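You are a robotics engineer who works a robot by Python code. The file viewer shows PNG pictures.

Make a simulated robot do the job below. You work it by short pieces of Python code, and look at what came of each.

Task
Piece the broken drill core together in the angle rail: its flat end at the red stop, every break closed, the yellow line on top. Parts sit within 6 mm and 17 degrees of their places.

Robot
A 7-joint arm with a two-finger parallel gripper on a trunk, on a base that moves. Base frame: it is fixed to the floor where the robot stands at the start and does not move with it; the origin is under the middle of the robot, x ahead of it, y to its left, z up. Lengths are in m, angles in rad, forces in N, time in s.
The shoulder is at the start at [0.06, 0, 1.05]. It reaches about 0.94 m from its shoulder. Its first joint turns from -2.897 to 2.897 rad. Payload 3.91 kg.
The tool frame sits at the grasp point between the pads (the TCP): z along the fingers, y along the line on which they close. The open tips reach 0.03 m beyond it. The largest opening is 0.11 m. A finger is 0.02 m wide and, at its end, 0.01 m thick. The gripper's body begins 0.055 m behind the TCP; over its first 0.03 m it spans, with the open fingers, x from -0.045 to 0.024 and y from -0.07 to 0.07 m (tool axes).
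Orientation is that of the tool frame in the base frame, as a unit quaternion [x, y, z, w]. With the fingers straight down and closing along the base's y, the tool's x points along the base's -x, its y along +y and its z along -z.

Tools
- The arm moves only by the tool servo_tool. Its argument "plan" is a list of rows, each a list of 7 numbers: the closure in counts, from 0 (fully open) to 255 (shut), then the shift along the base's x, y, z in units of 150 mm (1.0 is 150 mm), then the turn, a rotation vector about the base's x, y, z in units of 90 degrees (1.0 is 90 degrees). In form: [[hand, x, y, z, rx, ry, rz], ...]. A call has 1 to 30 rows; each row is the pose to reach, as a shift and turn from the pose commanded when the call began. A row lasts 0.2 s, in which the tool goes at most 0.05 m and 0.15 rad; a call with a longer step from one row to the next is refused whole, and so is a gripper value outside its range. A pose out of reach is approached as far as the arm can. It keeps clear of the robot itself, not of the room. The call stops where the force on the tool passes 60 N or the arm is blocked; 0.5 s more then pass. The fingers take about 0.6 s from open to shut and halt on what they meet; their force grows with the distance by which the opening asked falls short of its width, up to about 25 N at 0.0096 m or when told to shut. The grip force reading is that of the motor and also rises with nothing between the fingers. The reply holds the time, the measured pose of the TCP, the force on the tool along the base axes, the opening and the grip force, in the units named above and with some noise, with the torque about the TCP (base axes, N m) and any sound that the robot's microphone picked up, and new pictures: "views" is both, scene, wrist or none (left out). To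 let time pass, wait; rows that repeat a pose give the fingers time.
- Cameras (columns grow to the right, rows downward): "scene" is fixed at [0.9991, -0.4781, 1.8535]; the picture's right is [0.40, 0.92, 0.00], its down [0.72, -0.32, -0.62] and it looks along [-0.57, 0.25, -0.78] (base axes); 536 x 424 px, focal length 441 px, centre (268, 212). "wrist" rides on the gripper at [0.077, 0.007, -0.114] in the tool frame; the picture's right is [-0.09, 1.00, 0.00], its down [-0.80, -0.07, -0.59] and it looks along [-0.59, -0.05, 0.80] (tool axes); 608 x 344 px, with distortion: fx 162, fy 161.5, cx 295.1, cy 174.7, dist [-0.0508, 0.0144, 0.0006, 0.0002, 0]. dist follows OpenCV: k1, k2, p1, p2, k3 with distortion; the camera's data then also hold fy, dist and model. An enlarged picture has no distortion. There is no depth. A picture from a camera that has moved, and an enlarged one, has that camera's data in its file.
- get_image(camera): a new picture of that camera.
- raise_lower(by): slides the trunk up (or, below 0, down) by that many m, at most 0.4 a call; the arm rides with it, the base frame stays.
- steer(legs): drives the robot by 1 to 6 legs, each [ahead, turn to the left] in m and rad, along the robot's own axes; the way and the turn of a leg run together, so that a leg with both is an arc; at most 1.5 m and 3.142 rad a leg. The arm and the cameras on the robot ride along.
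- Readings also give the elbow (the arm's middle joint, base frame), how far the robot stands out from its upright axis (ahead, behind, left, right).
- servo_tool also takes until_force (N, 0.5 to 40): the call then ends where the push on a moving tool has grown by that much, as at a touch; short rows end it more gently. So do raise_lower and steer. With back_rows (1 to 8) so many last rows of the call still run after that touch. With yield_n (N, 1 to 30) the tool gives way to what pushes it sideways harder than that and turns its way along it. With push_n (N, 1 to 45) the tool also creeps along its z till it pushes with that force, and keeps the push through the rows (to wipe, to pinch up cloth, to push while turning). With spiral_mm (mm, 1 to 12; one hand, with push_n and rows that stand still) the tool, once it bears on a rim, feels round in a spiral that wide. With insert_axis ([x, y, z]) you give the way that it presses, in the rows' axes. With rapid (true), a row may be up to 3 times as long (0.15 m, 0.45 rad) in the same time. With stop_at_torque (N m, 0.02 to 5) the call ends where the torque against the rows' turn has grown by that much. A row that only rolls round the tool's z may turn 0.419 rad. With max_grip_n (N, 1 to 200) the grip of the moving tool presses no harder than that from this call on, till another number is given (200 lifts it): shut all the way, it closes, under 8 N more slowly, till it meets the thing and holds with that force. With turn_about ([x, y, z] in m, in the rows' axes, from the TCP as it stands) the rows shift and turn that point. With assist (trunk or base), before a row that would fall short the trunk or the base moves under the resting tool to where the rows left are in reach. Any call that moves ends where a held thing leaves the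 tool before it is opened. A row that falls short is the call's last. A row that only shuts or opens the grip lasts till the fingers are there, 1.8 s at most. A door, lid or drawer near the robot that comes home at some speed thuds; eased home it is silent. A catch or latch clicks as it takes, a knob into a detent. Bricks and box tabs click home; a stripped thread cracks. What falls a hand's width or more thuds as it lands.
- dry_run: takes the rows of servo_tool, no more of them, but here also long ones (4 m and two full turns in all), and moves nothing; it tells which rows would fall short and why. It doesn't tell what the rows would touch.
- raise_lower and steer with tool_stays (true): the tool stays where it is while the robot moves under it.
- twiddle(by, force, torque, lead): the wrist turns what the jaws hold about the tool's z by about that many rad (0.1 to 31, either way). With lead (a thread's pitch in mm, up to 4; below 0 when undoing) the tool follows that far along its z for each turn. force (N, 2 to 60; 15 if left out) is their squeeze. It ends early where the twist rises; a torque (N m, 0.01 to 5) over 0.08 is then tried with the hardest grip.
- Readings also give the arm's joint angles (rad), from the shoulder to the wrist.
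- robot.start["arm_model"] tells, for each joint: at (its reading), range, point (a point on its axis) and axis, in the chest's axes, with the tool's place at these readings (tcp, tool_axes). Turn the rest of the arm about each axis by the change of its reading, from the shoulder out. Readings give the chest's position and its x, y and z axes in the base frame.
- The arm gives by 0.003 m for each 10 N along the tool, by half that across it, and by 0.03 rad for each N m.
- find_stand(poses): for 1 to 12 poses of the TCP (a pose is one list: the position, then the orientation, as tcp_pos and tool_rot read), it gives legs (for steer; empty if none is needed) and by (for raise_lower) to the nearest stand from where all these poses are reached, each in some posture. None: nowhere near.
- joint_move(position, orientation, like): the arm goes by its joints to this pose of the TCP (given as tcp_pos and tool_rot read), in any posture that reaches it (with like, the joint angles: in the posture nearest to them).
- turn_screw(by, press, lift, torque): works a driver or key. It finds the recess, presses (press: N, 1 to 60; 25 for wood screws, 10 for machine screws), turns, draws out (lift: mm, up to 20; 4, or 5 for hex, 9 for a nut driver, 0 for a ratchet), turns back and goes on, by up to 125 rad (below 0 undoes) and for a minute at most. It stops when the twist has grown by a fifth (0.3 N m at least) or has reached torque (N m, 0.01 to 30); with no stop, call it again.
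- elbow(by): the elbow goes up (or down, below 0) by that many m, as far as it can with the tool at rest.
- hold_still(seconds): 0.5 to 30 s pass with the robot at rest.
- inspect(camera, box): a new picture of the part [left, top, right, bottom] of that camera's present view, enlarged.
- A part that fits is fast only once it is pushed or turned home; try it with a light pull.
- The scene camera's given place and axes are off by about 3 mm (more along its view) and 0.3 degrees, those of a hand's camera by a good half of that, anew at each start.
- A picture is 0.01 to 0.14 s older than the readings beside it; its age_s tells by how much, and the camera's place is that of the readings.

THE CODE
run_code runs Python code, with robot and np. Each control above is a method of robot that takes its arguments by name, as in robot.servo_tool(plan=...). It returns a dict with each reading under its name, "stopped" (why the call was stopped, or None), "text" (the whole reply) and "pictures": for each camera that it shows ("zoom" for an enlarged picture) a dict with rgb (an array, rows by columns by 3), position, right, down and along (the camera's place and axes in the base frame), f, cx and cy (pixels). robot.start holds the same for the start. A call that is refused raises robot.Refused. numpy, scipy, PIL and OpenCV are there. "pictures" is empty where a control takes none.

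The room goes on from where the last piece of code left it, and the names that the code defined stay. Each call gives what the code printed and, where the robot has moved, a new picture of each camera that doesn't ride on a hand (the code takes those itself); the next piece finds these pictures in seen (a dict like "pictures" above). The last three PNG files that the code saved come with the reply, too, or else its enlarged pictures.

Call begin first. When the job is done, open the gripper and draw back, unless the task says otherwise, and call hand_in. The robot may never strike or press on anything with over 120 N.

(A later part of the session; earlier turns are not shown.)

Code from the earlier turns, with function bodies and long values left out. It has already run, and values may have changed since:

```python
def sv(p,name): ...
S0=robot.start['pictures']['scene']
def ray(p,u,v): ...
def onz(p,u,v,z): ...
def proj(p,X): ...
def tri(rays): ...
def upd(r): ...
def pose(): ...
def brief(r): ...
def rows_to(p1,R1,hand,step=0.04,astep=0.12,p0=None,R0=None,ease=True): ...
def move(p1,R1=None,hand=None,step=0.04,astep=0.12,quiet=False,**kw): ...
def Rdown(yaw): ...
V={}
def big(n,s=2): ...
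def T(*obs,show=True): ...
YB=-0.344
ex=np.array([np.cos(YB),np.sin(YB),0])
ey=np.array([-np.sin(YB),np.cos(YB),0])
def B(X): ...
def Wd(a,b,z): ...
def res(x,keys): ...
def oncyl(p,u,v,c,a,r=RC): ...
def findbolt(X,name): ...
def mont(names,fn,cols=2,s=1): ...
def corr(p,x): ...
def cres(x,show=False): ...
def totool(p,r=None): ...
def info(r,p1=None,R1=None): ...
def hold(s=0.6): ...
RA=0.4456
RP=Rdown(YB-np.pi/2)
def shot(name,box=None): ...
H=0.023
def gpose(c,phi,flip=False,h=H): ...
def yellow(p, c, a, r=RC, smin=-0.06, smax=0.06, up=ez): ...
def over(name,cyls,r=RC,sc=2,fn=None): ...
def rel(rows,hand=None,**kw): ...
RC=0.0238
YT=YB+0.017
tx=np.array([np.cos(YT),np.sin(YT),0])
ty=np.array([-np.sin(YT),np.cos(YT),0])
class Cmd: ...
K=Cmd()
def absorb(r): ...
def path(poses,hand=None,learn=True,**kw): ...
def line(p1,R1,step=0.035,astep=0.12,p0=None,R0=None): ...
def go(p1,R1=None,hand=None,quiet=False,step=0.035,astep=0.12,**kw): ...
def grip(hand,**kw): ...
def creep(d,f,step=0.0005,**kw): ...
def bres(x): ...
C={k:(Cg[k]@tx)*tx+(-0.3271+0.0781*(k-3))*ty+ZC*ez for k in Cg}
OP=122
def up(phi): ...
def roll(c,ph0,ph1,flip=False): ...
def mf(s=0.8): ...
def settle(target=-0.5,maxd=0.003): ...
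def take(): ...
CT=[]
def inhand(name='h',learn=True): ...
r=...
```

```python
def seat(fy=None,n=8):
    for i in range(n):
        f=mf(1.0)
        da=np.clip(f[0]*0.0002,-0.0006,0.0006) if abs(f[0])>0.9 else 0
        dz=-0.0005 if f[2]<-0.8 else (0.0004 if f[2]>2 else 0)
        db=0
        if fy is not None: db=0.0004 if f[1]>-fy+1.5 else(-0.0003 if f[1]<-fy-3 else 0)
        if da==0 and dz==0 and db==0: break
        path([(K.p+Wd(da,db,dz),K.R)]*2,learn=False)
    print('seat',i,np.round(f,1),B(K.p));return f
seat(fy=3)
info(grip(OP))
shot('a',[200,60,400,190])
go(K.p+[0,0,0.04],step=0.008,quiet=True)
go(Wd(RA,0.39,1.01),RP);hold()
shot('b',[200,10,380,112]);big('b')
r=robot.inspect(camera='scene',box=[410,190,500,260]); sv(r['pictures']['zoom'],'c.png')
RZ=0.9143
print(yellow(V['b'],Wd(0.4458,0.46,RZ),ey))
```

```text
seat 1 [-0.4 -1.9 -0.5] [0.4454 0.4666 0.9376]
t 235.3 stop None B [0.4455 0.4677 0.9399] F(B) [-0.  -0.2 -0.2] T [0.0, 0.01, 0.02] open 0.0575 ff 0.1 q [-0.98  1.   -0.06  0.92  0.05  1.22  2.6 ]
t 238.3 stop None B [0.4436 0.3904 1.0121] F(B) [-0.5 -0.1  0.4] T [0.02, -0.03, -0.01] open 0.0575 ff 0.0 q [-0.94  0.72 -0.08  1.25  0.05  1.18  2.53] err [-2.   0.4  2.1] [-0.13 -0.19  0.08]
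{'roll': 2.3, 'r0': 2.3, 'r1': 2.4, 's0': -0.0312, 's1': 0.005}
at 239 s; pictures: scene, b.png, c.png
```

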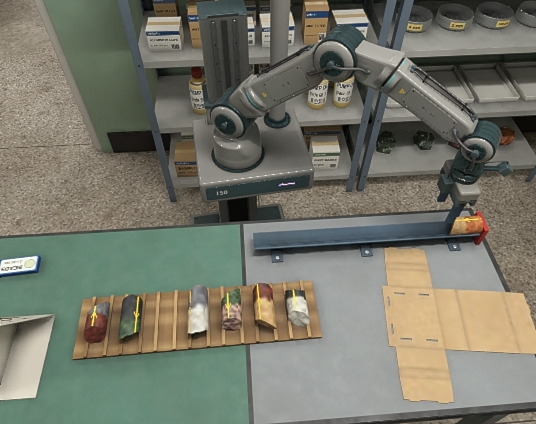

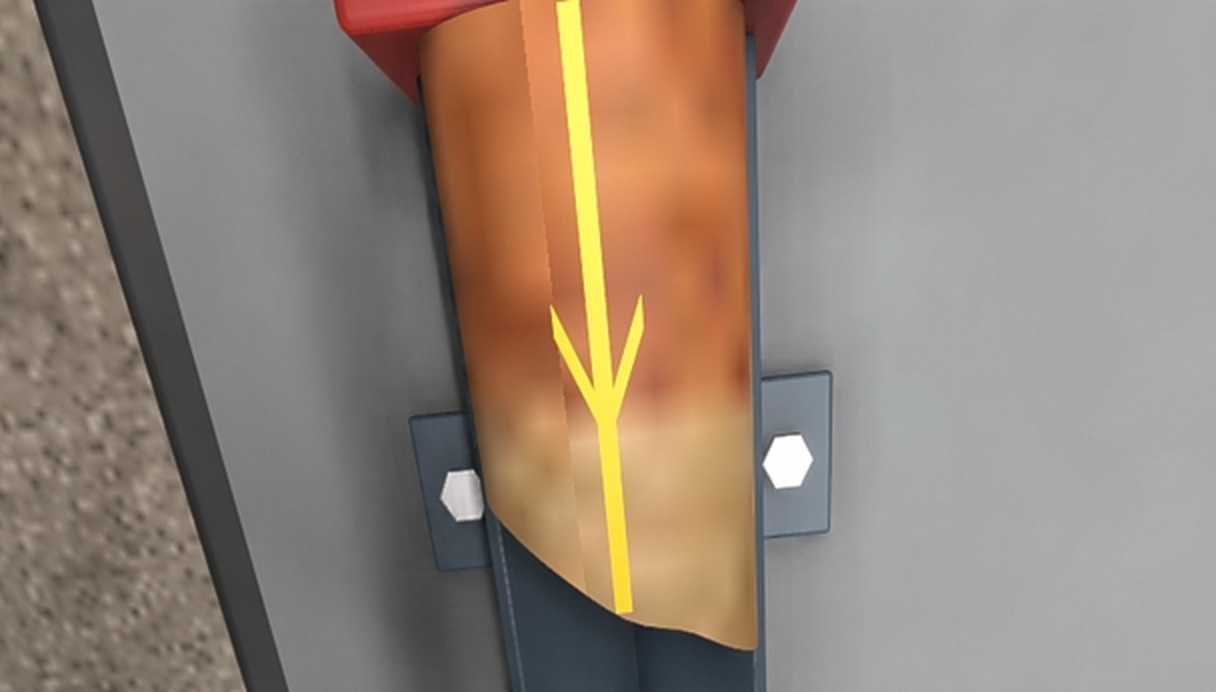

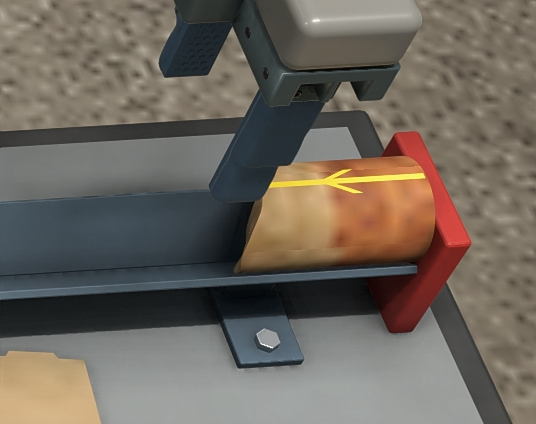

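```python
def down_to(c,phi,flip=False):
    p,Rr=gpose(c,phi,flip)
    go(p+up(phi)*0.07,Rr,hand=OP,quiet=True)
    go(p+up(phi)*0.045,Rr,quiet=True)
    r=go(p,Rr,step=0.002,until_force=4)
    assert not r['stopped'],'touched something'
def reroll(c,ph0,ph1):
    down_to(c,ph0);shot('g0',[200,60,400,190]);take()
    go(K.p+[0,0,0.007],step=0.002,quiet=True);print('lifted',np.round(mf(),1))
    roll(c+[0,0,0.007],ph0,ph1)
    r=creep([0,0,-0.010],3);info(r,*gpose(c,ph1));settle()
    grip(OP);shot('g1',[200,60,400,190])
    go(K.p+up(ph1)*0.045,step=0.01,quiet=True)
go(Wd(0.55,0.1,1.02),Rdown(YB-0.7),quiet=True)
c6=C[6]+0.0*tx
go(c6+[0,0,0.125],Rdown(YT),quiet=True)
reroll(c6,-15,15)
down_to(c6,0)
shot('g2',[200,60,400,190]);print(yellow(V['g2'],C[6],tx))
mont(['g0','g1','g2'],'m.png')
```

```text
t 249.9 stop None B [ 0.6321 -0.0883  0.9162] F(B) [-0.2 -0.2 -0.3] T [-0.01, 0.01, -0.01] open 0.0575 ff 0.0 q [ 0.3   0.64  0.22  1.74  0.18  0.79 -0.16] err [-0.  -0.3  0.2] [0.11 0.16 0.06]
t 252.2 stop None B [ 0.6323 -0.0879  0.9162] F(B) [-0.1 -0.1  0.4] T [-0.01, -0.02, 0.0] open 0.0476 ff 24.5 q [ 0.3   0.64  0.22  1.74  0.18  0.79 -0.16]
F [ 0.1 -0.1  0. ]
lifted [-0.3 -0.1 -4.3]
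t 257.6 stop None B [ 0.6325 -0.0764  0.923 ] F(B) [ 0.4 -0.2 -4. ] T [0.05, -0.03, 0.0] open 0.0471 ff 24.7 q [-0.17  0.63 -0.1   1.72 -0.26  0.86  0.35] err [ 0.6 -0.2 -0. ] [ 0.13 -0.26 -0.15]
t 261.7 stop stopped in row 18: the force on the tool changed by as much as was asked; the commanded pose now lies on the row's line, as far along as the tool got B [ 0.6326 -0.0777  0.9164] F(B) [ 0.7  0.6 -4.3] T [0.03, -0.01, 0.04] open 0.0471 ff 24.8 q [-0.16  0.64 -0.1   1.72 -0.26  0.84  0.35] err [ 0.7 -1.6  0.4] [ 0.11 -0.13 -0.06]
settled [ 0.1 -0.   0.2] down 2.0 [ 0.632  -0.0761  0.9144]
t 278.1 stop None B [ 0.6323 -0.0824  0.9168] F(B) [-0.1 -0.3  0.8] T [-0.03, 0.0, -0.02] open 0.0574 ff 0.0 q [ 0.03  0.61  0.02  1.74 -0.02  0.78  0.09] err [ 0.3 -0.3 -0. ] [-0.2  -0.15 -0.26]
{'roll': -1.5, 'r0': -1.6, 'r1': -1.4, 's0': -0.0517, 's1': 0.0258}
at 278 s; pictures: scene, m.png
```

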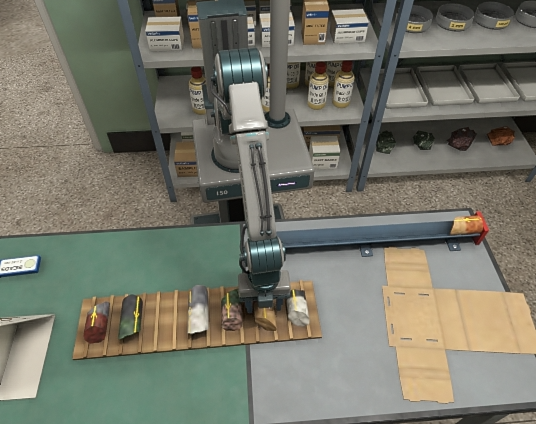

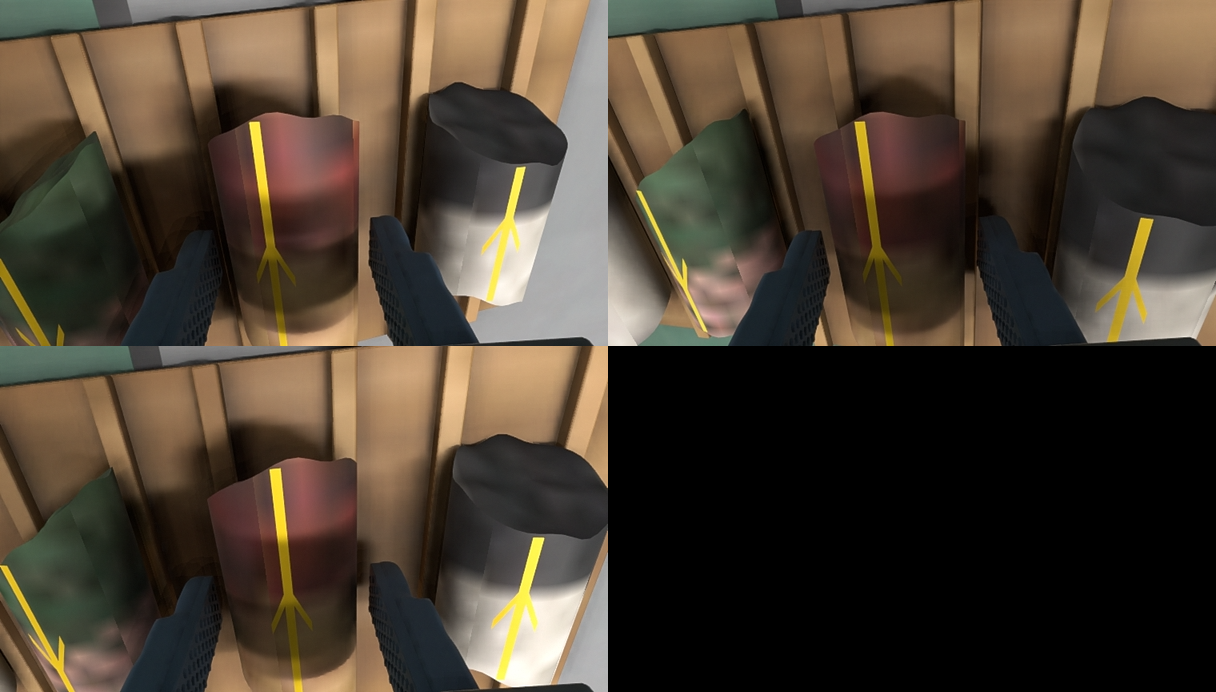

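```python
RQ=Rdown(YB+np.pi/2)
def lift():
    take();go(K.p+[0,0,0.015],step=0.004,quiet=True);go(K.p+[0,0,0.085],step=0.02,quiet=True);w=mf();print('carry',np.round(w,1));inhand();return w[2]
def lower(b,Rr):
    go(Wd(RA,b,0.97),Rr,step=0.015,quiet=True)
    go(Wd(RA,b,0.946),Rr,step=0.003,until_force=4)
    r=creep([0,0,-0.013],3);info(r)
    return seat()
w=lift()
go(Wd(0.52,0.15,1.02),Rdown(YB+0.8),quiet=True)
go(Wd(RA,0.345,1.02),RQ)
lower(0.345,RQ)
inhand('h2')
r=robot.inspect(camera='scene',box=[390,185,490,260]); sv(r['pictures']['zoom'],'c.png')
```

```text
t 280.6 stop None B [ 0.6327 -0.0823  0.9172] F(B) [-0.3  0.   0.1] T [-0.02, -0.02, 0.01] open 0.0476 ff 24.2 q [ 0.04  0.62  0.02  1.74 -0.02  0.79  0.09]
F [-0.1 -0.5  0.2]
carry [ 0.3  0.  -4.1]
in hand {'roll': 0.8, 'r0': 1.0, 'r1': 0.9, 's0': -0.02, 's1': 0.0528} [ 0.0776  0.006  -0.1135]
t 289.2 stop None B [0.4467 0.3455 1.0205] F(B) [-0.3  0.5 -3.6] T [0.01, 0.01, -0.02] open 0.0472 ff 24.2 q [-0.55  0.65  0.46  1.41 -0.3   1.14 -0.42] err [1.1 0.5 0.5] [0.16 0.03 0.49]
t 292.6 stop None B [0.4456 0.3452 0.9461] F(B) [ 0.7 -0.2 -3.6] T [-0.01, -0.02, 0.01] open 0.0472 ff 24.9 q [-0.57  0.73  0.43  1.5  -0.34  0.98 -0.39] err [-0.   0.2  0.1] [ 0.03 -0.16  0.33]
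t 297.1 stop stopped in row 20: the force on the tool changed by as much as was asked; the commanded pose now lies on the row's line, as far along as the tool got B [0.4451 0.345  0.9378] F(B) [-0.5 -0.3 -2.7] T [-0.03, 0.02, -0.07] open 0.0472 ff 25.0 q [-0.57  0.74  0.42  1.5  -0.34  0.97 -0.38]
seat 3 [-0.9 -0.7 -0. ] [0.4451 0.345  0.9368]
in hand {'roll': 1.1, 'r0': 1.0, 'r1': 1.1, 's0': 0.0068, 's1': 0.053} [ 0.0767  0.0047 -0.1146]
at 303 s; pictures: scene, h.png, h2.png, c.png
```

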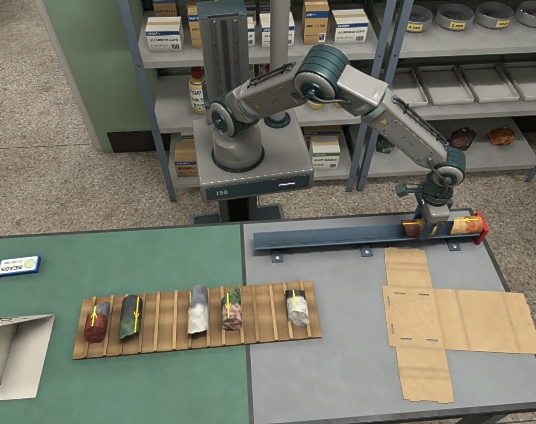

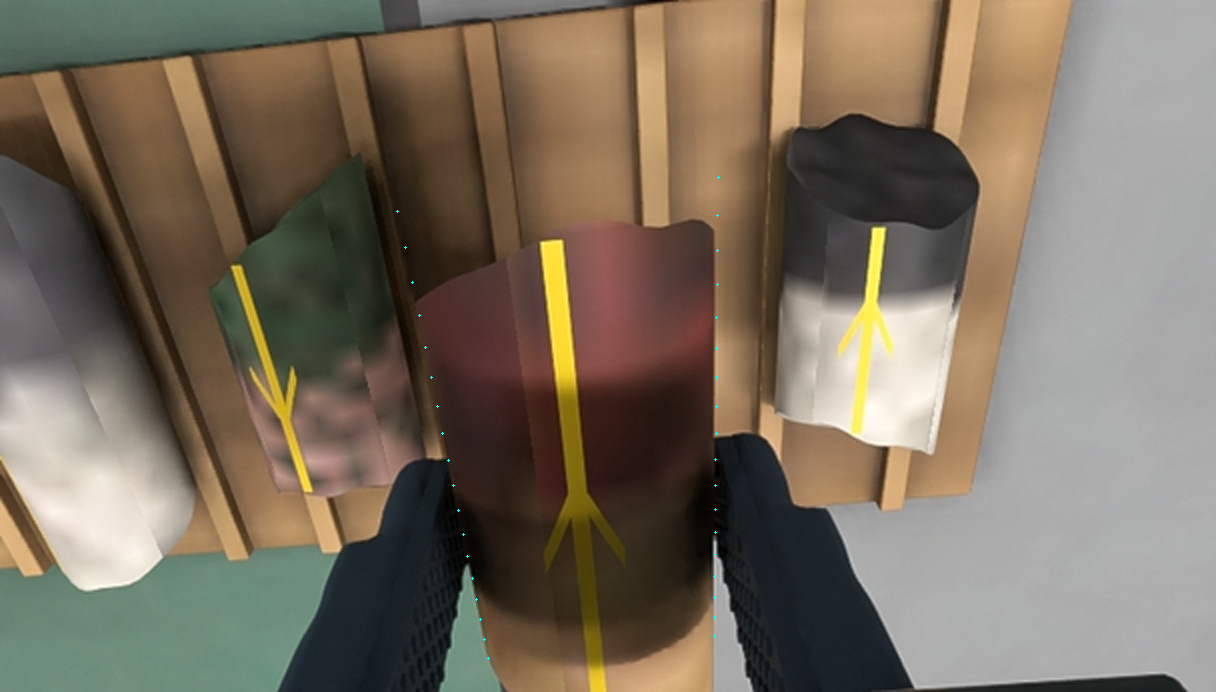

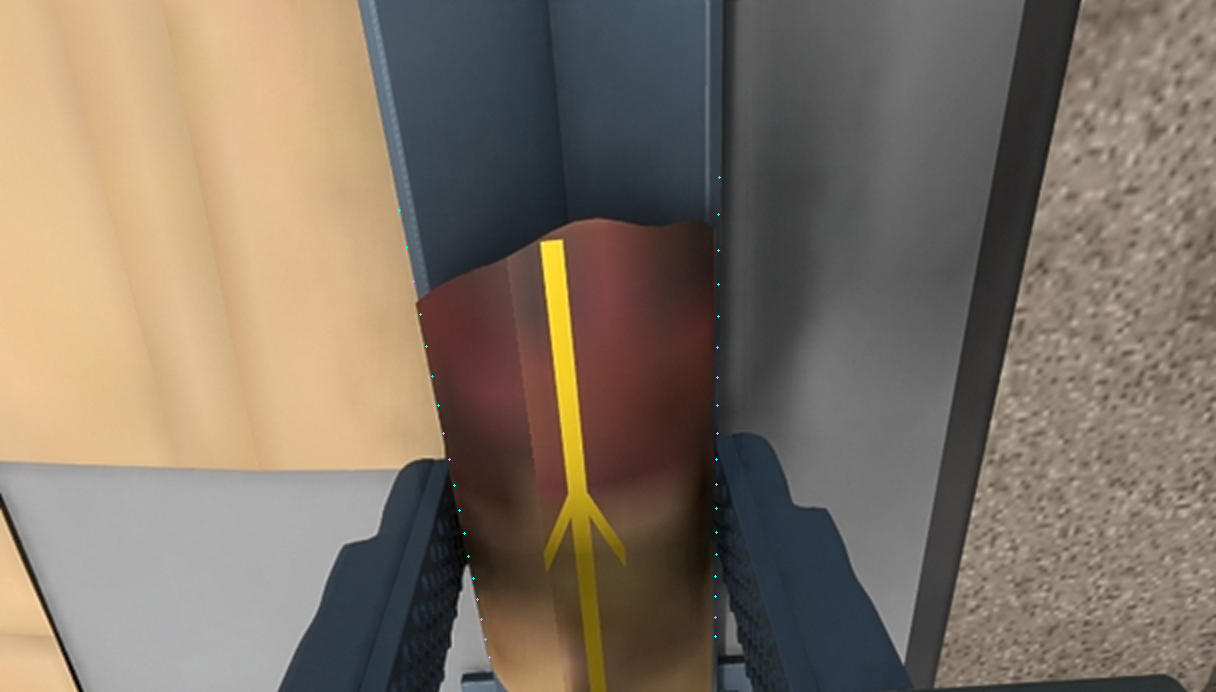

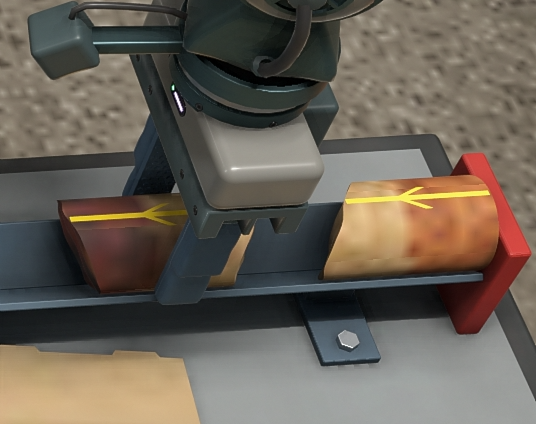

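```python
def slide(bexp):
    path([(K.p+[0,0,0.001],K.R)]*2,learn=False)
    d=bexp-0.007-B(K.p)[1]
    r=creep(ey*d,6,step=0.002);info(r)
    if not r['stopped']:
        r=creep(ey*0.014,6);info(r)
    print('slid to',B(K.p),'expected',bexp,np.round(mf(),1));return r
slide(0.3875)
seat(fy=4)
r=robot.inspect(camera='scene',box=[390,185,490,260]); sv(r['pictures']['zoom'],'c.png')
```

```text
t 307.1 stop None B [0.4455 0.3798 0.9384] F(B) [-1.2  0.3 -1.8] T [0.0, 0.03, 0.04] open 0.0472 ff 24.5 q [-0.63  0.81  0.42  1.36 -0.35  1.04 -0.36]
t 312.6 stop stopped in row 25: the force on the tool changed by as much as was asked; the commanded pose now lies on the row's line, as far along as the tool got B [0.4455 0.3899 0.9377] F(B) [-0.4 -2.3 -2.5] T [-0.04, -0.01, -0.02] open 0.0472 ff 24.9 q [-0.65  0.83  0.41  1.32 -0.35  1.06 -0.36]
slid to [0.4451 0.3899 0.9378] expected 0.3875 [-1.  -1.7 -3. ]
seat 7 [-0.5 -3.7  0.6] [0.445  0.3915 0.9363]
at 325 s; pictures: scene, c.png
```

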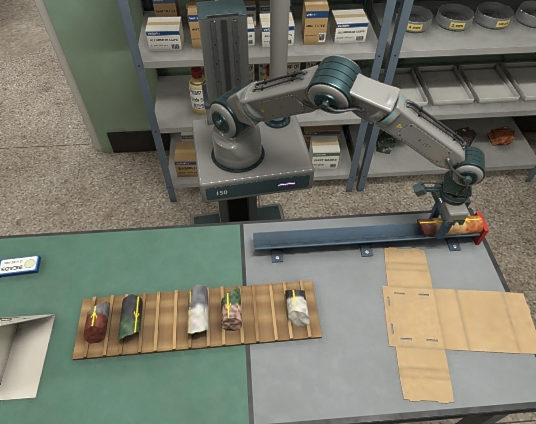

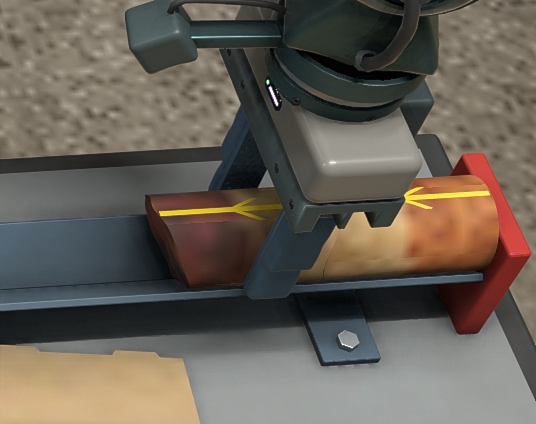

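```python
def release():
    info(grip(OP));go(K.p+[0,0,0.04],step=0.008,quiet=True)
def look(b,Rr,name='b'):
    sg=1 if Rr.apply([1,0,0])@ey>0 else -1
    go(Wd(RA,b-sg*0.035,1.0),Rr,quiet=True);hold()
    shot(name,[200,40,390,148]);big(name)
release()
look(0.41,RQ)
print(yellow(V['b'],Wd(0.4458,0.38,RZ),ey))
```

```text
t 326.6 stop None B [0.4453 0.3904 0.9373] F(B) [-0.2 -0.  -0.3] T [-0.01, 0.04, -0.01] open 0.0573 ff 0.0 q [-0.65  0.83  0.41  1.32 -0.35  1.06 -0.35]
{'roll': 1.4, 'r0': 1.4, 'r1': 2.4, 's0': -0.018, 's1': 0.0598}
at 330 s; pictures: scene, b.png
```

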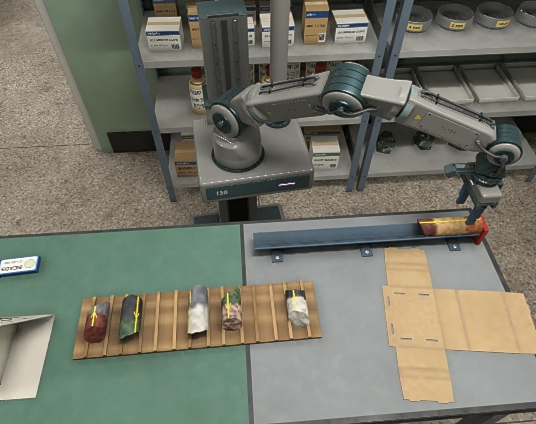

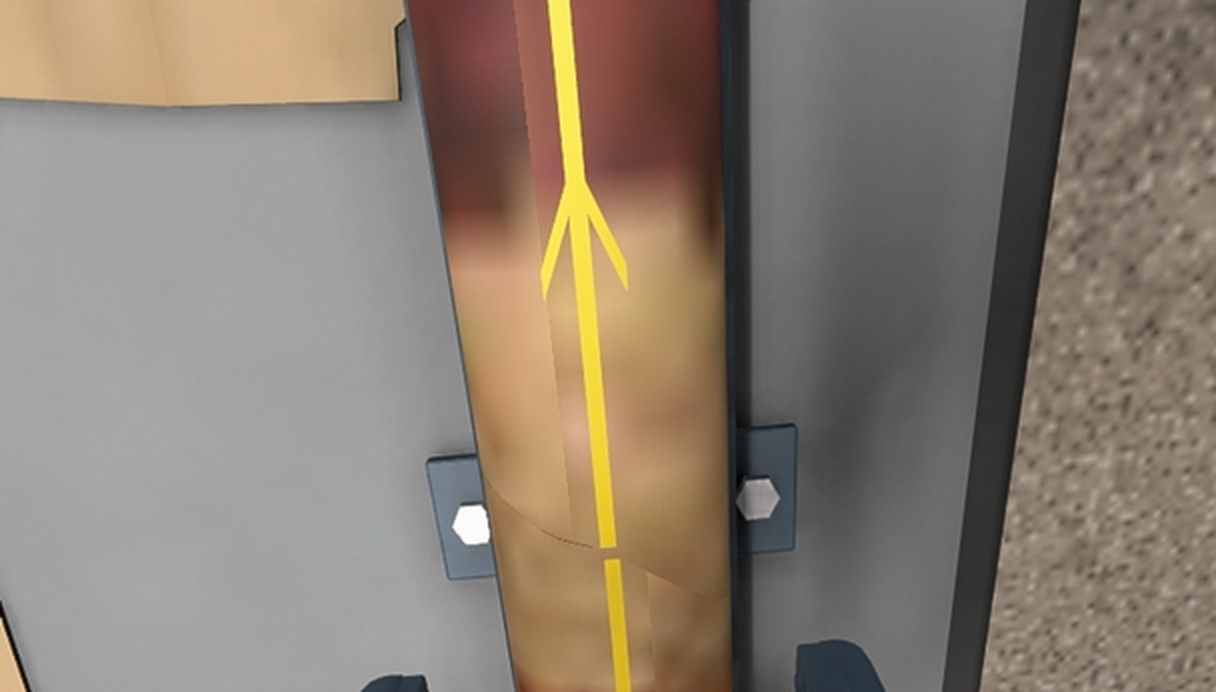

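```python
print(B(T(('m1',59,114),('m3',144,110))))
print(B(T(('m1',59,114),('p1',104/2,296/2))))
print(B(onz(V['m1'],140,305,0.86)),B(onz(S0,54,316,0.86)),B(onz(S0,36,398,0.86)))
print(B(C[1]))
r=robot.inspect(camera='scene',box=[0,280,160,424]); sv(r['pictures']['zoom'],'c.png')
```

```text
[ 0.3675 -0.7532  0.8709] [0.1 0.1]
[ 0.6    -0.5852  0.8709]
[ 0.3706 -0.7445  0.8868] [0.1 0.1]
[ 0.6    -0.5759  0.8868]
[ 0.7457 -0.5883  0.86  ] [ 0.5982 -0.5969  0.86  ] [ 0.7891 -0.5919  0.86  ]
[ 0.632  -0.4726  0.8938]
at 330 s; pictures: c.png
```

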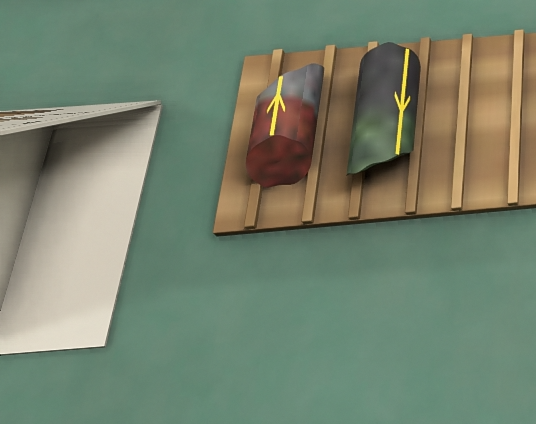

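```python
go(Wd(0.50,0.15,1.03),Rdown(YB+0.8),quiet=True)
c1=C[1]+0.0075*tx
go(Wd(0.60,-0.25,1.03),Rdown(YT),quiet=True)
go(c1+[0,0,0.125],Rdown(YT),quiet=True)
down_to(c1,0)
shot('g2',[200,60,400,190]);print(yellow(V['g2'],C[1],tx));big('g2')
```

```text
t 343.6 stop None B [ 0.6399 -0.4721  0.9166] F(B) [-0.1  0.5 -0.5] T [-0.03, 0.01, 0.0] open 0.0573 ff 0.0 q [ 0.62  0.87 -0.11  1.25  0.1   1.03 -0.65] err [ 0.4  0.4 -0.2] [-0.11 -0.02 -0.15]
{'roll': 1.1, 'r0': 1.1, 'r1': 1.1, 's0': -0.0197, 's1': 0.0293}
at 344 s; pictures: scene, g2.png
```

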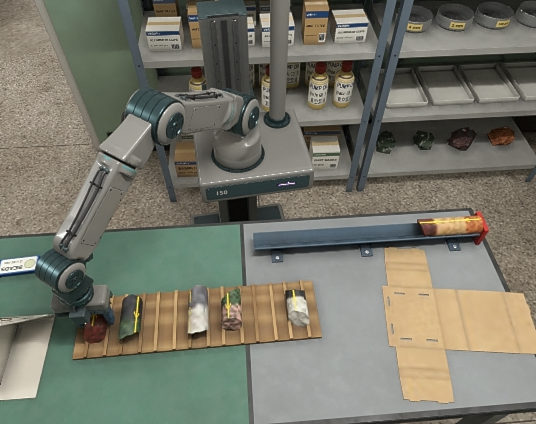

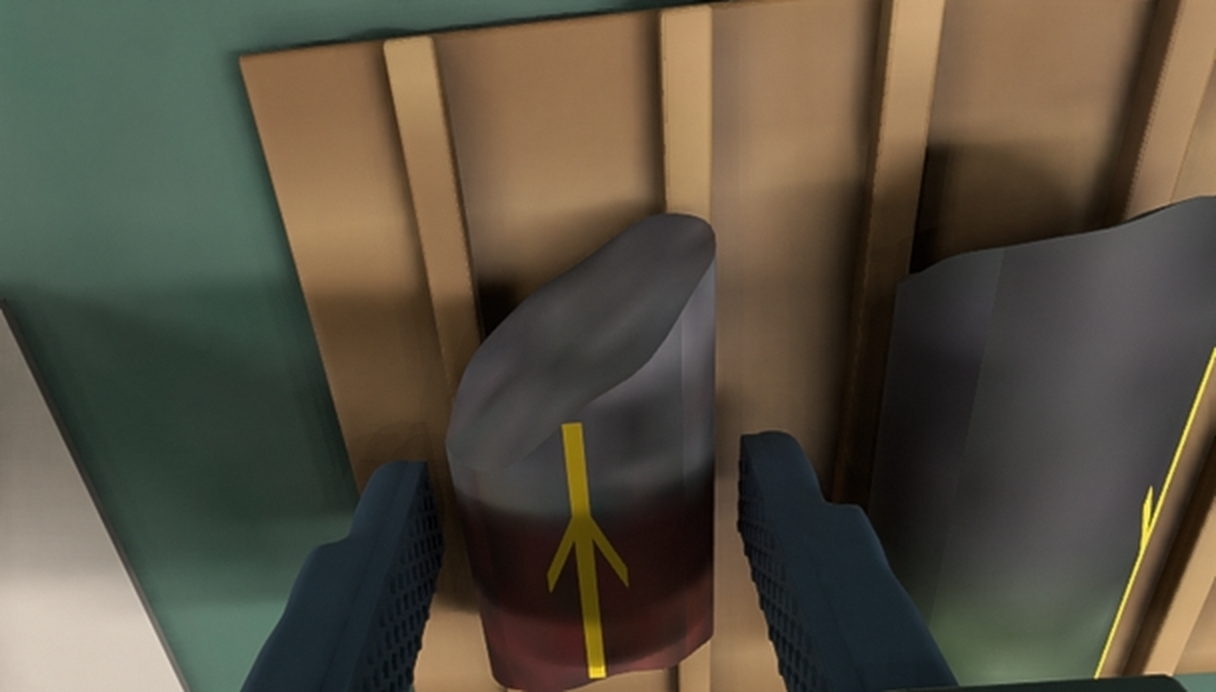

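```python
w=lift()
go(Wd(0.60,-0.25,1.02),Rdown(YT),quiet=True)
go(Wd(0.52,0.10,1.02),Rdown(YB+0.8),quiet=True)
go(Wd(RA,0.268,1.02),RQ)
lower(0.268,RQ)
def sc(b,fn='c.png'):
    u,v=proj(S0,Wd(RA,b,RZ))[0]
    r=robot.inspect(camera='scene',box=[int(u-45),int(v-38),int(u+45),int(v+33)]); sv(r['pictures']['zoom'],fn);return r['pictures']['zoom']
sc(0.32,'c0.png')
slide(0.3135)
seat(fy=4)
sc(0.32)
```

```text
t 345.9 stop None B [ 0.6403 -0.4722  0.9161] F(B) [-0.3  0.1  0.2] T [0.04, 0.03, 0.02] open 0.0473 ff 24.2 q [ 0.62  0.87 -0.11  1.25  0.1   1.03 -0.65]
F [-0.3  0.2  0.6]
carry [ 0.1 -0.2 -3.2]
in hand {'roll': 1.1, 'r0': 1.0, 'r1': 1.1, 's0': -0.02, 's1': 0.0275} [ 0.0767  0.0063 -0.1147]
t 357.0 stop None B [0.4473 0.2666 1.0201] F(B) [-0.5  0.7 -2.9] T [-0.05, -0.02, -0.01] open 0.0473 ff 24.7 q [-0.43  0.49  0.44  1.67 -0.23  1.03 -0.52] err [ 1.7 -1.4  0.1] [ 0.07  0.09 -0.24]
t 360.3 stop None B [0.4456 0.268  0.9462] F(B) [-0.1 -0.5 -3.1] T [-0.01, 0.0, 0.01] open 0.0473 ff 24.2 q [-0.46  0.59  0.4   1.74 -0.29  0.87 -0.48] err [ 0.  -0.   0.2] [-0.12  0.23  0.33]
t 365.2 stop stopped in row 22: the force on the tool changed by as much as was asked; the commanded pose now lies on the row's line, as far along as the tool got B [0.4443 0.2681 0.9375] F(B) [-1.   0.3 -1.9] T [0.01, 0.05, -0.03] open 0.0473 ff 24.6 q [-0.47  0.6   0.4   1.75 -0.3   0.85 -0.47]
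seat 2 [-0.9 -0.1  0. ] [0.4456 0.268  0.9365]
t 371.8 stop stopped in row 8: the force on the tool changed by as much as was asked; the commanded pose now lies on the row's line, as far along as the tool got B [0.4451 0.2804 0.9389] F(B) [-2.9 -0.1 -2.1] T [0.0, 0.06, 0.0] open 0.0473 ff 24.3 q [-0.48  0.62  0.4   1.71 -0.3   0.87 -0.46]
slid to [0.4456 0.2804 0.9375] expected 0.3135 [-2.6  0.6 -2. ]
seat 7 [-0.5 -1.3  0.4] [0.4456 0.2836 0.937 ]
at 385 s; pictures: scene, h.png, c0.png, c.png
```

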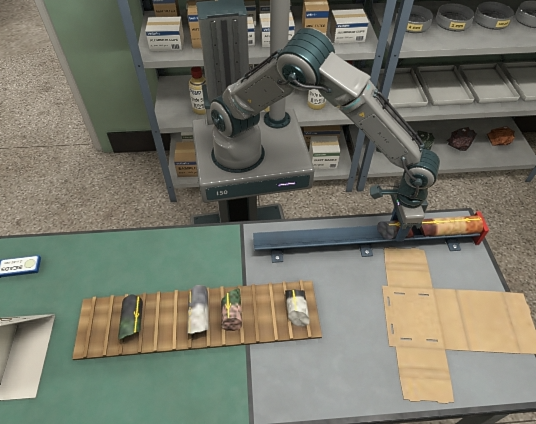

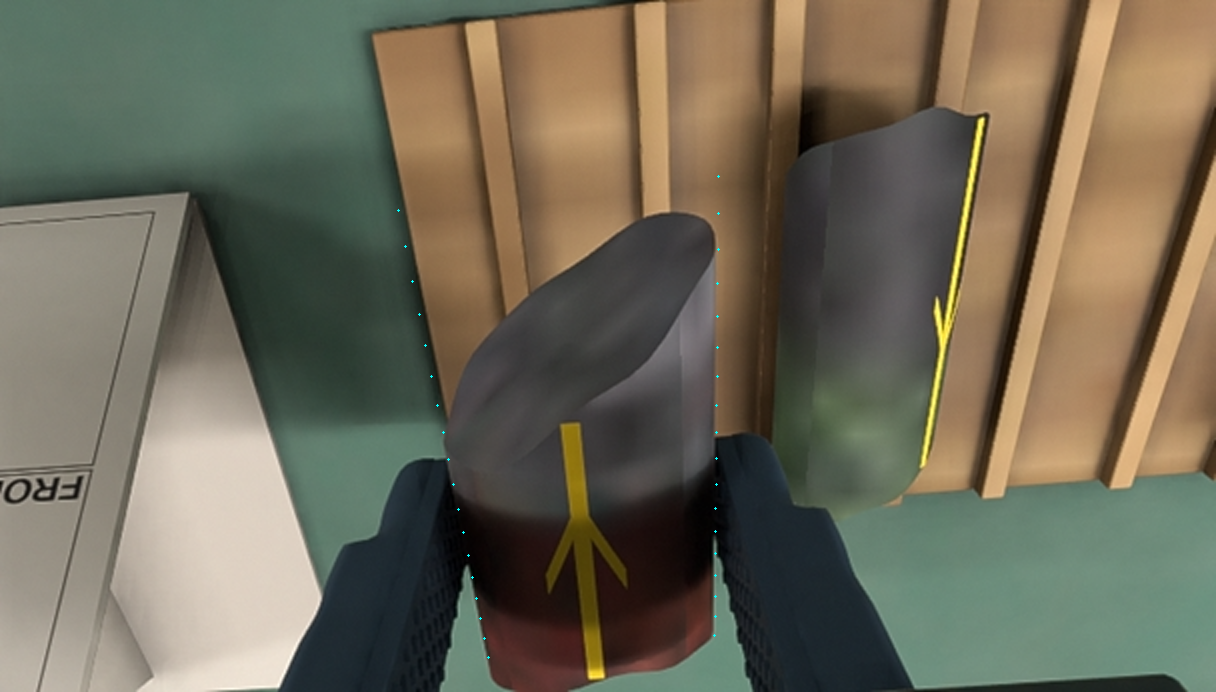

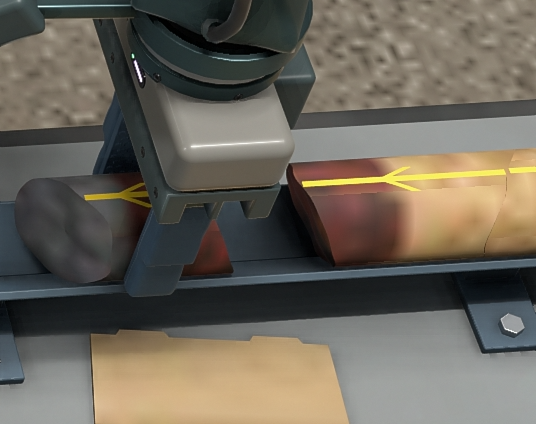

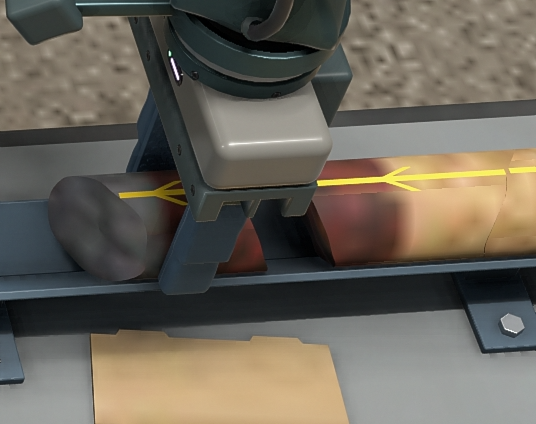

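```python
def slide(bexp,upz=0.0015,da=-0.0003):
    path([(K.p+[0,0,upz]+da*ex,K.R)]*2,learn=False)
    for t in range(3):
        d=bexp-0.006-B(K.p)[1]
        if d<0.001: break
        r=creep(ey*d,7,step=0.002);info(r)
        if not r['stopped']: break
        f=mf();path([(K.p+Wd(np.clip(f[0]*0.0002,-0.0006,0.0006),0,0.0004),K.R)]*2,learn=False)
    seat()
    path([(K.p+[0,0,0.0007],K.R)]*2,learn=False)
    r=creep(ey*0.014,7);info(r)
    print('slid to',B(K.p),'expected',bexp,np.round(mf(),1));return r
slide(0.3135)
seat(fy=4)
sc(0.32)
```

```text
t 388.1 stop None B [0.4456 0.3084 0.938 ] F(B) [ 0.1 -0.6 -3. ] T [0.01, 0.0, -0.02] open 0.0473 ff 24.6 q [-0.53  0.67  0.39  1.63 -0.3   0.91 -0.43]
seat 6 [ 0.5 -0.8  0.6] [0.4458 0.3075 0.936 ]
t 402.9 stop stopped in row 18: the force on the tool changed by as much as was asked; the commanded pose now lies on the row's line, as far along as the tool got B [0.445  0.3149 0.9383] F(B) [-0.3 -1.8 -1.6] T [-0.02, -0.02, 0.0] open 0.0473 ff 24.5 q [-0.54  0.68  0.39  1.61 -0.31  0.92 -0.42]
slid to [0.4458 0.3149 0.9367] expected 0.3135 [-2.  -3.2 -0.9]
seat 4 [-0.5 -2.7  0.5] [0.4451 0.3157 0.9362]
at 411 s; pictures: scene, c.png
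```

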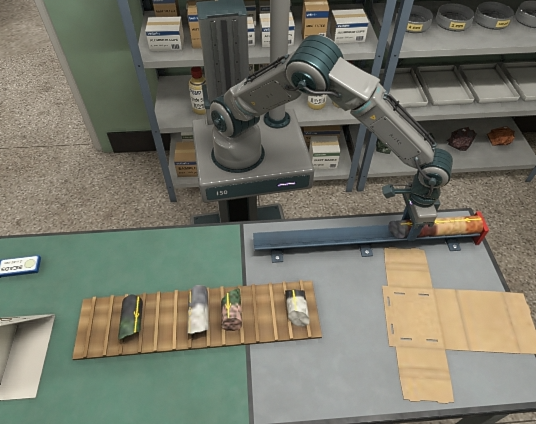

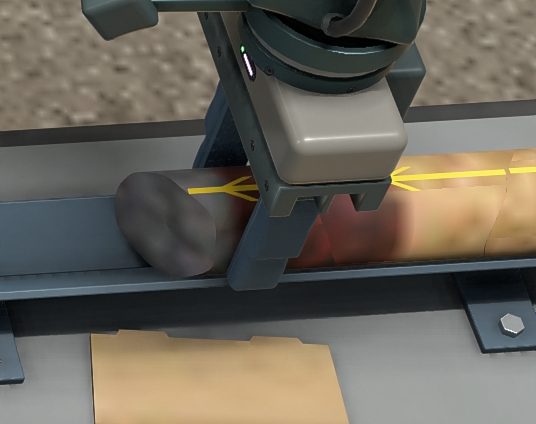

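```python
release()
look(0.325,RQ)
print(yellow(V['b'],Wd(0.4458,0.32,RZ),ey))
```

```text
t 412.1 stop None B [0.445  0.3151 0.9381] F(B) [-0.2 -0.2 -0.4] T [-0.02, -0.04, 0.0] open 0.0573 ff 0.1 q [-0.55  0.68  0.39  1.61 -0.31  0.92 -0.42]
{'roll': 2.1, 'r0': 2.1, 'r1': 2.1, 's0': -0.0327, 's1': 0.0543}
at 415 s; pictures: scene, b.png
```

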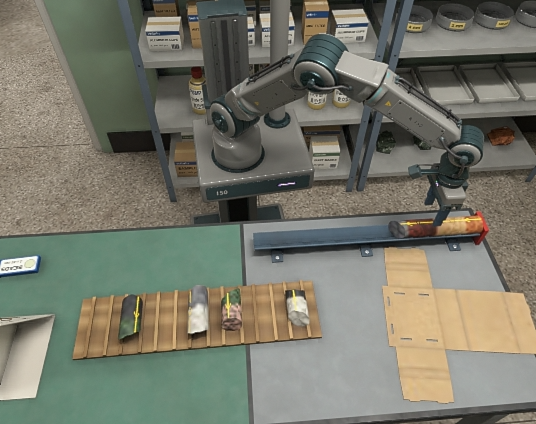

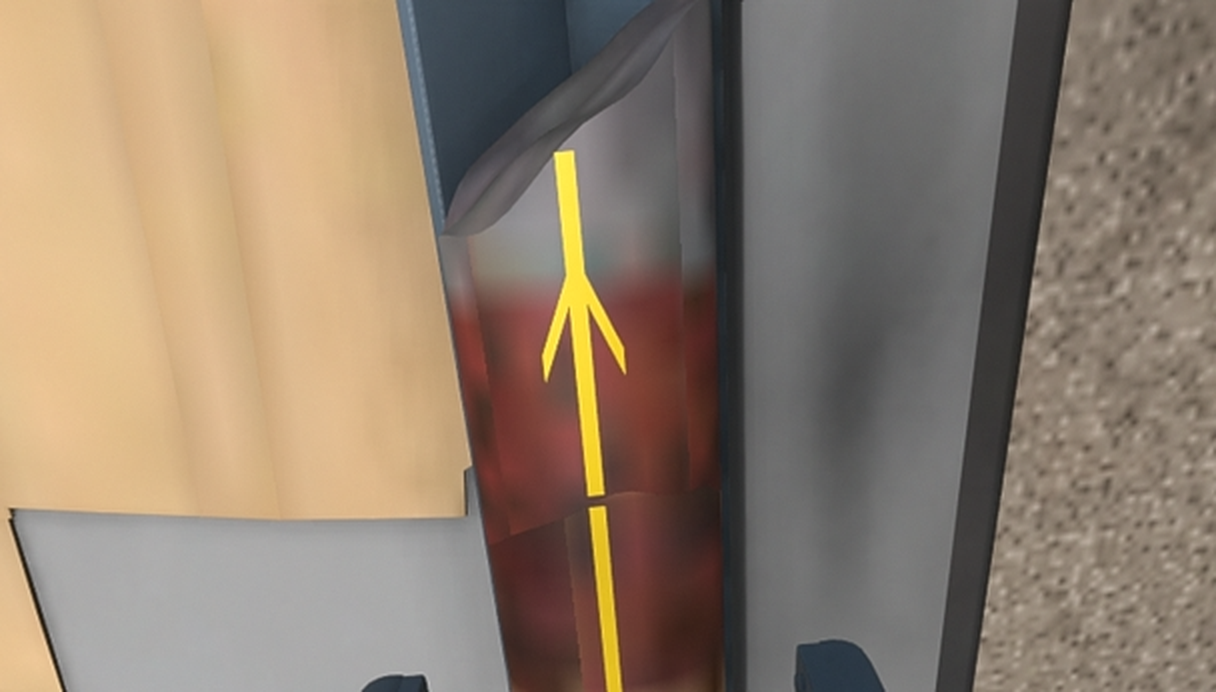

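```python
go(Wd(0.50,0.15,1.03),Rdown(YB+0.8),quiet=True)
c4=C[4]+0.003*tx
go(c4+[0,0,0.125],Rdown(YT),quiet=True)
reroll(c4,-15,15)
p,Rr=gpose(c4,0);go(p+[0,0,0.06],Rr,quiet=True)
down_to(c4,-15)
shot('g2',[200,60,400,190]);print(yellow(V['g2'],C[4],tx))
mont(['g0','g1','g2'],'m.png')
```

```text
t 427.1 stop None B [ 0.6345 -0.2441  0.9159] F(B) [ 0.2 -0.   0.7] T [0.03, -0.02, -0.01] open 0.0573 ff 0.0 q [ 0.44  0.69  0.02  1.63  0.3   0.93 -0.52] err [-0.6  0.1 -0.1] [-0.06 -0.25  0.25]
t 429.4 stop None B [ 0.6346 -0.2439  0.9156] F(B) [0.1 0.2 0.5] T [-0.04, 0.01, 0.02] open 0.0477 ff 24.4 q [ 0.44  0.69  0.02  1.63  0.3   0.93 -0.52]
F [-0.2 -0.2  0.3]
lifted [ 0.2  0.2 -4.6]
t 435.0 stop None B [ 0.6345 -0.2317  0.9224] F(B) [ 0.   0.1 -4.3] T [0.03, 0.0, 0.02] open 0.0477 ff 25.0 q [-0.01  0.64 -0.3   1.73 -0.12  0.76 -0.05] err [-0.4  0.6 -0.6] [ 0.07  0.09 -0.09]
t 439.3 stop stopped in row 19: the force on the tool changed by as much as was asked; the commanded pose now lies on the row's line, as far along as the tool got B [ 0.6361 -0.2329  0.9166] F(B) [-0.   0.7 -1.2] T [0.01, -0.04, 0.0] open 0.0477 ff 24.8 q [-0.01  0.66 -0.29  1.73 -0.12  0.75 -0.04] err [ 1.2 -0.6  0.6] [ 0.07  0.09 -0.09]
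settled [-0.9  0.1 -0. ] down 1.0 [ 0.6348 -0.2322  0.9156]
t 454.0 stop None B [ 0.634  -0.2455  0.9159] F(B) [-0.6  0.1  0.3] T [0.01, -0.03, 0.02] open 0.0575 ff 0.1 q [ 0.4   0.69 -0.03  1.62  0.33  0.94 -0.55] err [-1.1 -1.3 -0.1] [-0.11  0.12  0.05]
{'roll': -14.7, 'r0': -14.5, 'r1': -15.6, 's0': -0.0447, 's1': 0.0295}
at 454 s; pictures: scene, m.png
```

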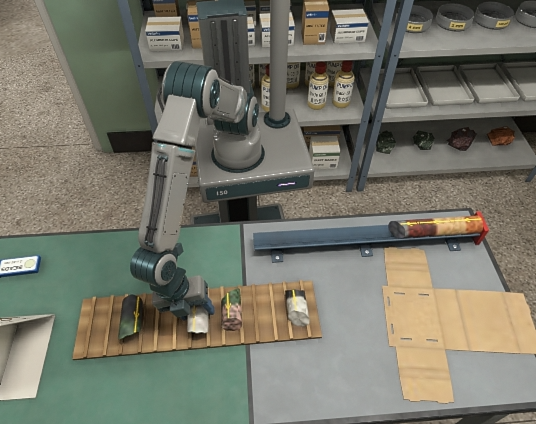

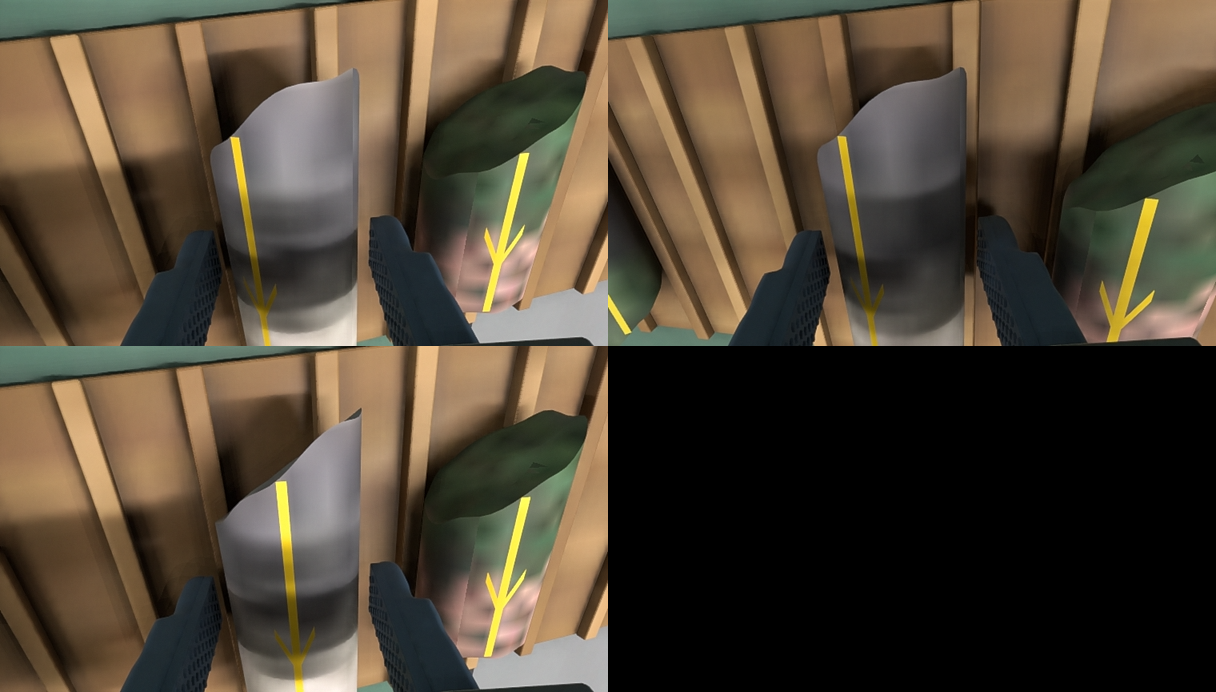

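```python
path([(K.p+0.001*ty,K.R)]*2,learn=False)
w=lift()
go(Wd(0.52,0.0,1.02),Rdown(YB-0.8),quiet=True)
go(Wd(RA,0.193,1.02),RP)
lower(0.193,RP)
inhand('h2')
sc(0.25);
```

```text
t 456.8 stop None B [ 0.6352 -0.2433  0.9156] F(B) [ 0.2 -0.2  0.3] T [0.02, 0.0, 0.03] open 0.0474 ff 24.9 q [ 0.4   0.69 -0.03  1.63  0.33  0.94 -0.55]
F [-0.3  0.1  0.2]
carry [ 0.  -0.3 -4.6]
in hand {'roll': 0.6, 'r0': 1.0, 'r1': 0.4, 's0': -0.02, 's1': 0.0478} [ 0.0766  0.0056 -0.1147]
t 465.2 stop None B [0.4456 0.1916 1.0201] F(B) [ 0.1  0.7 -3.6] T [0.02, 0.02, -0.01] open 0.0474 ff 24.8 q [-0.77  0.33 -0.13  1.87  0.05  0.94  2.28] err [-0.  -1.4  0.1] [-0.07 -0.09  0.33]
t 468.5 stop None B [0.4467 0.1938 0.9462] F(B) [ 0.8 -0.6 -4.4] T [0.01, 0.06, 0.02] open 0.0474 ff 25.0 q [-0.76  0.44 -0.13  1.95  0.08  0.75  2.26] err [1.1 0.8 0.2] [ 0.09 -0.07 -0.24]
t 473.1 stop stopped in row 20: the force on the tool changed by as much as was asked; the commanded pose now lies on the row's line, as far along as the tool got B [0.4456 0.1932 0.9372] F(B) [-0.5 -0.8 -4.1] T [0.01, 0.0, 0.0] open 0.0474 ff 24.9 q [-0.76  0.46 -0.13  1.95  0.08  0.74  2.26]
seat 3 [-0.6 -0.4 -0.4] [0.4457 0.1931 0.9357]
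in hand {'roll': 0.4, 'r0': 0.5, 'r1': 0.2, 's0': 0.0003, 's1': 0.0475} [ 0.0748  0.007  -0.1138]
at 479 s; pictures: scene, h.png, h2.png, c.png
```

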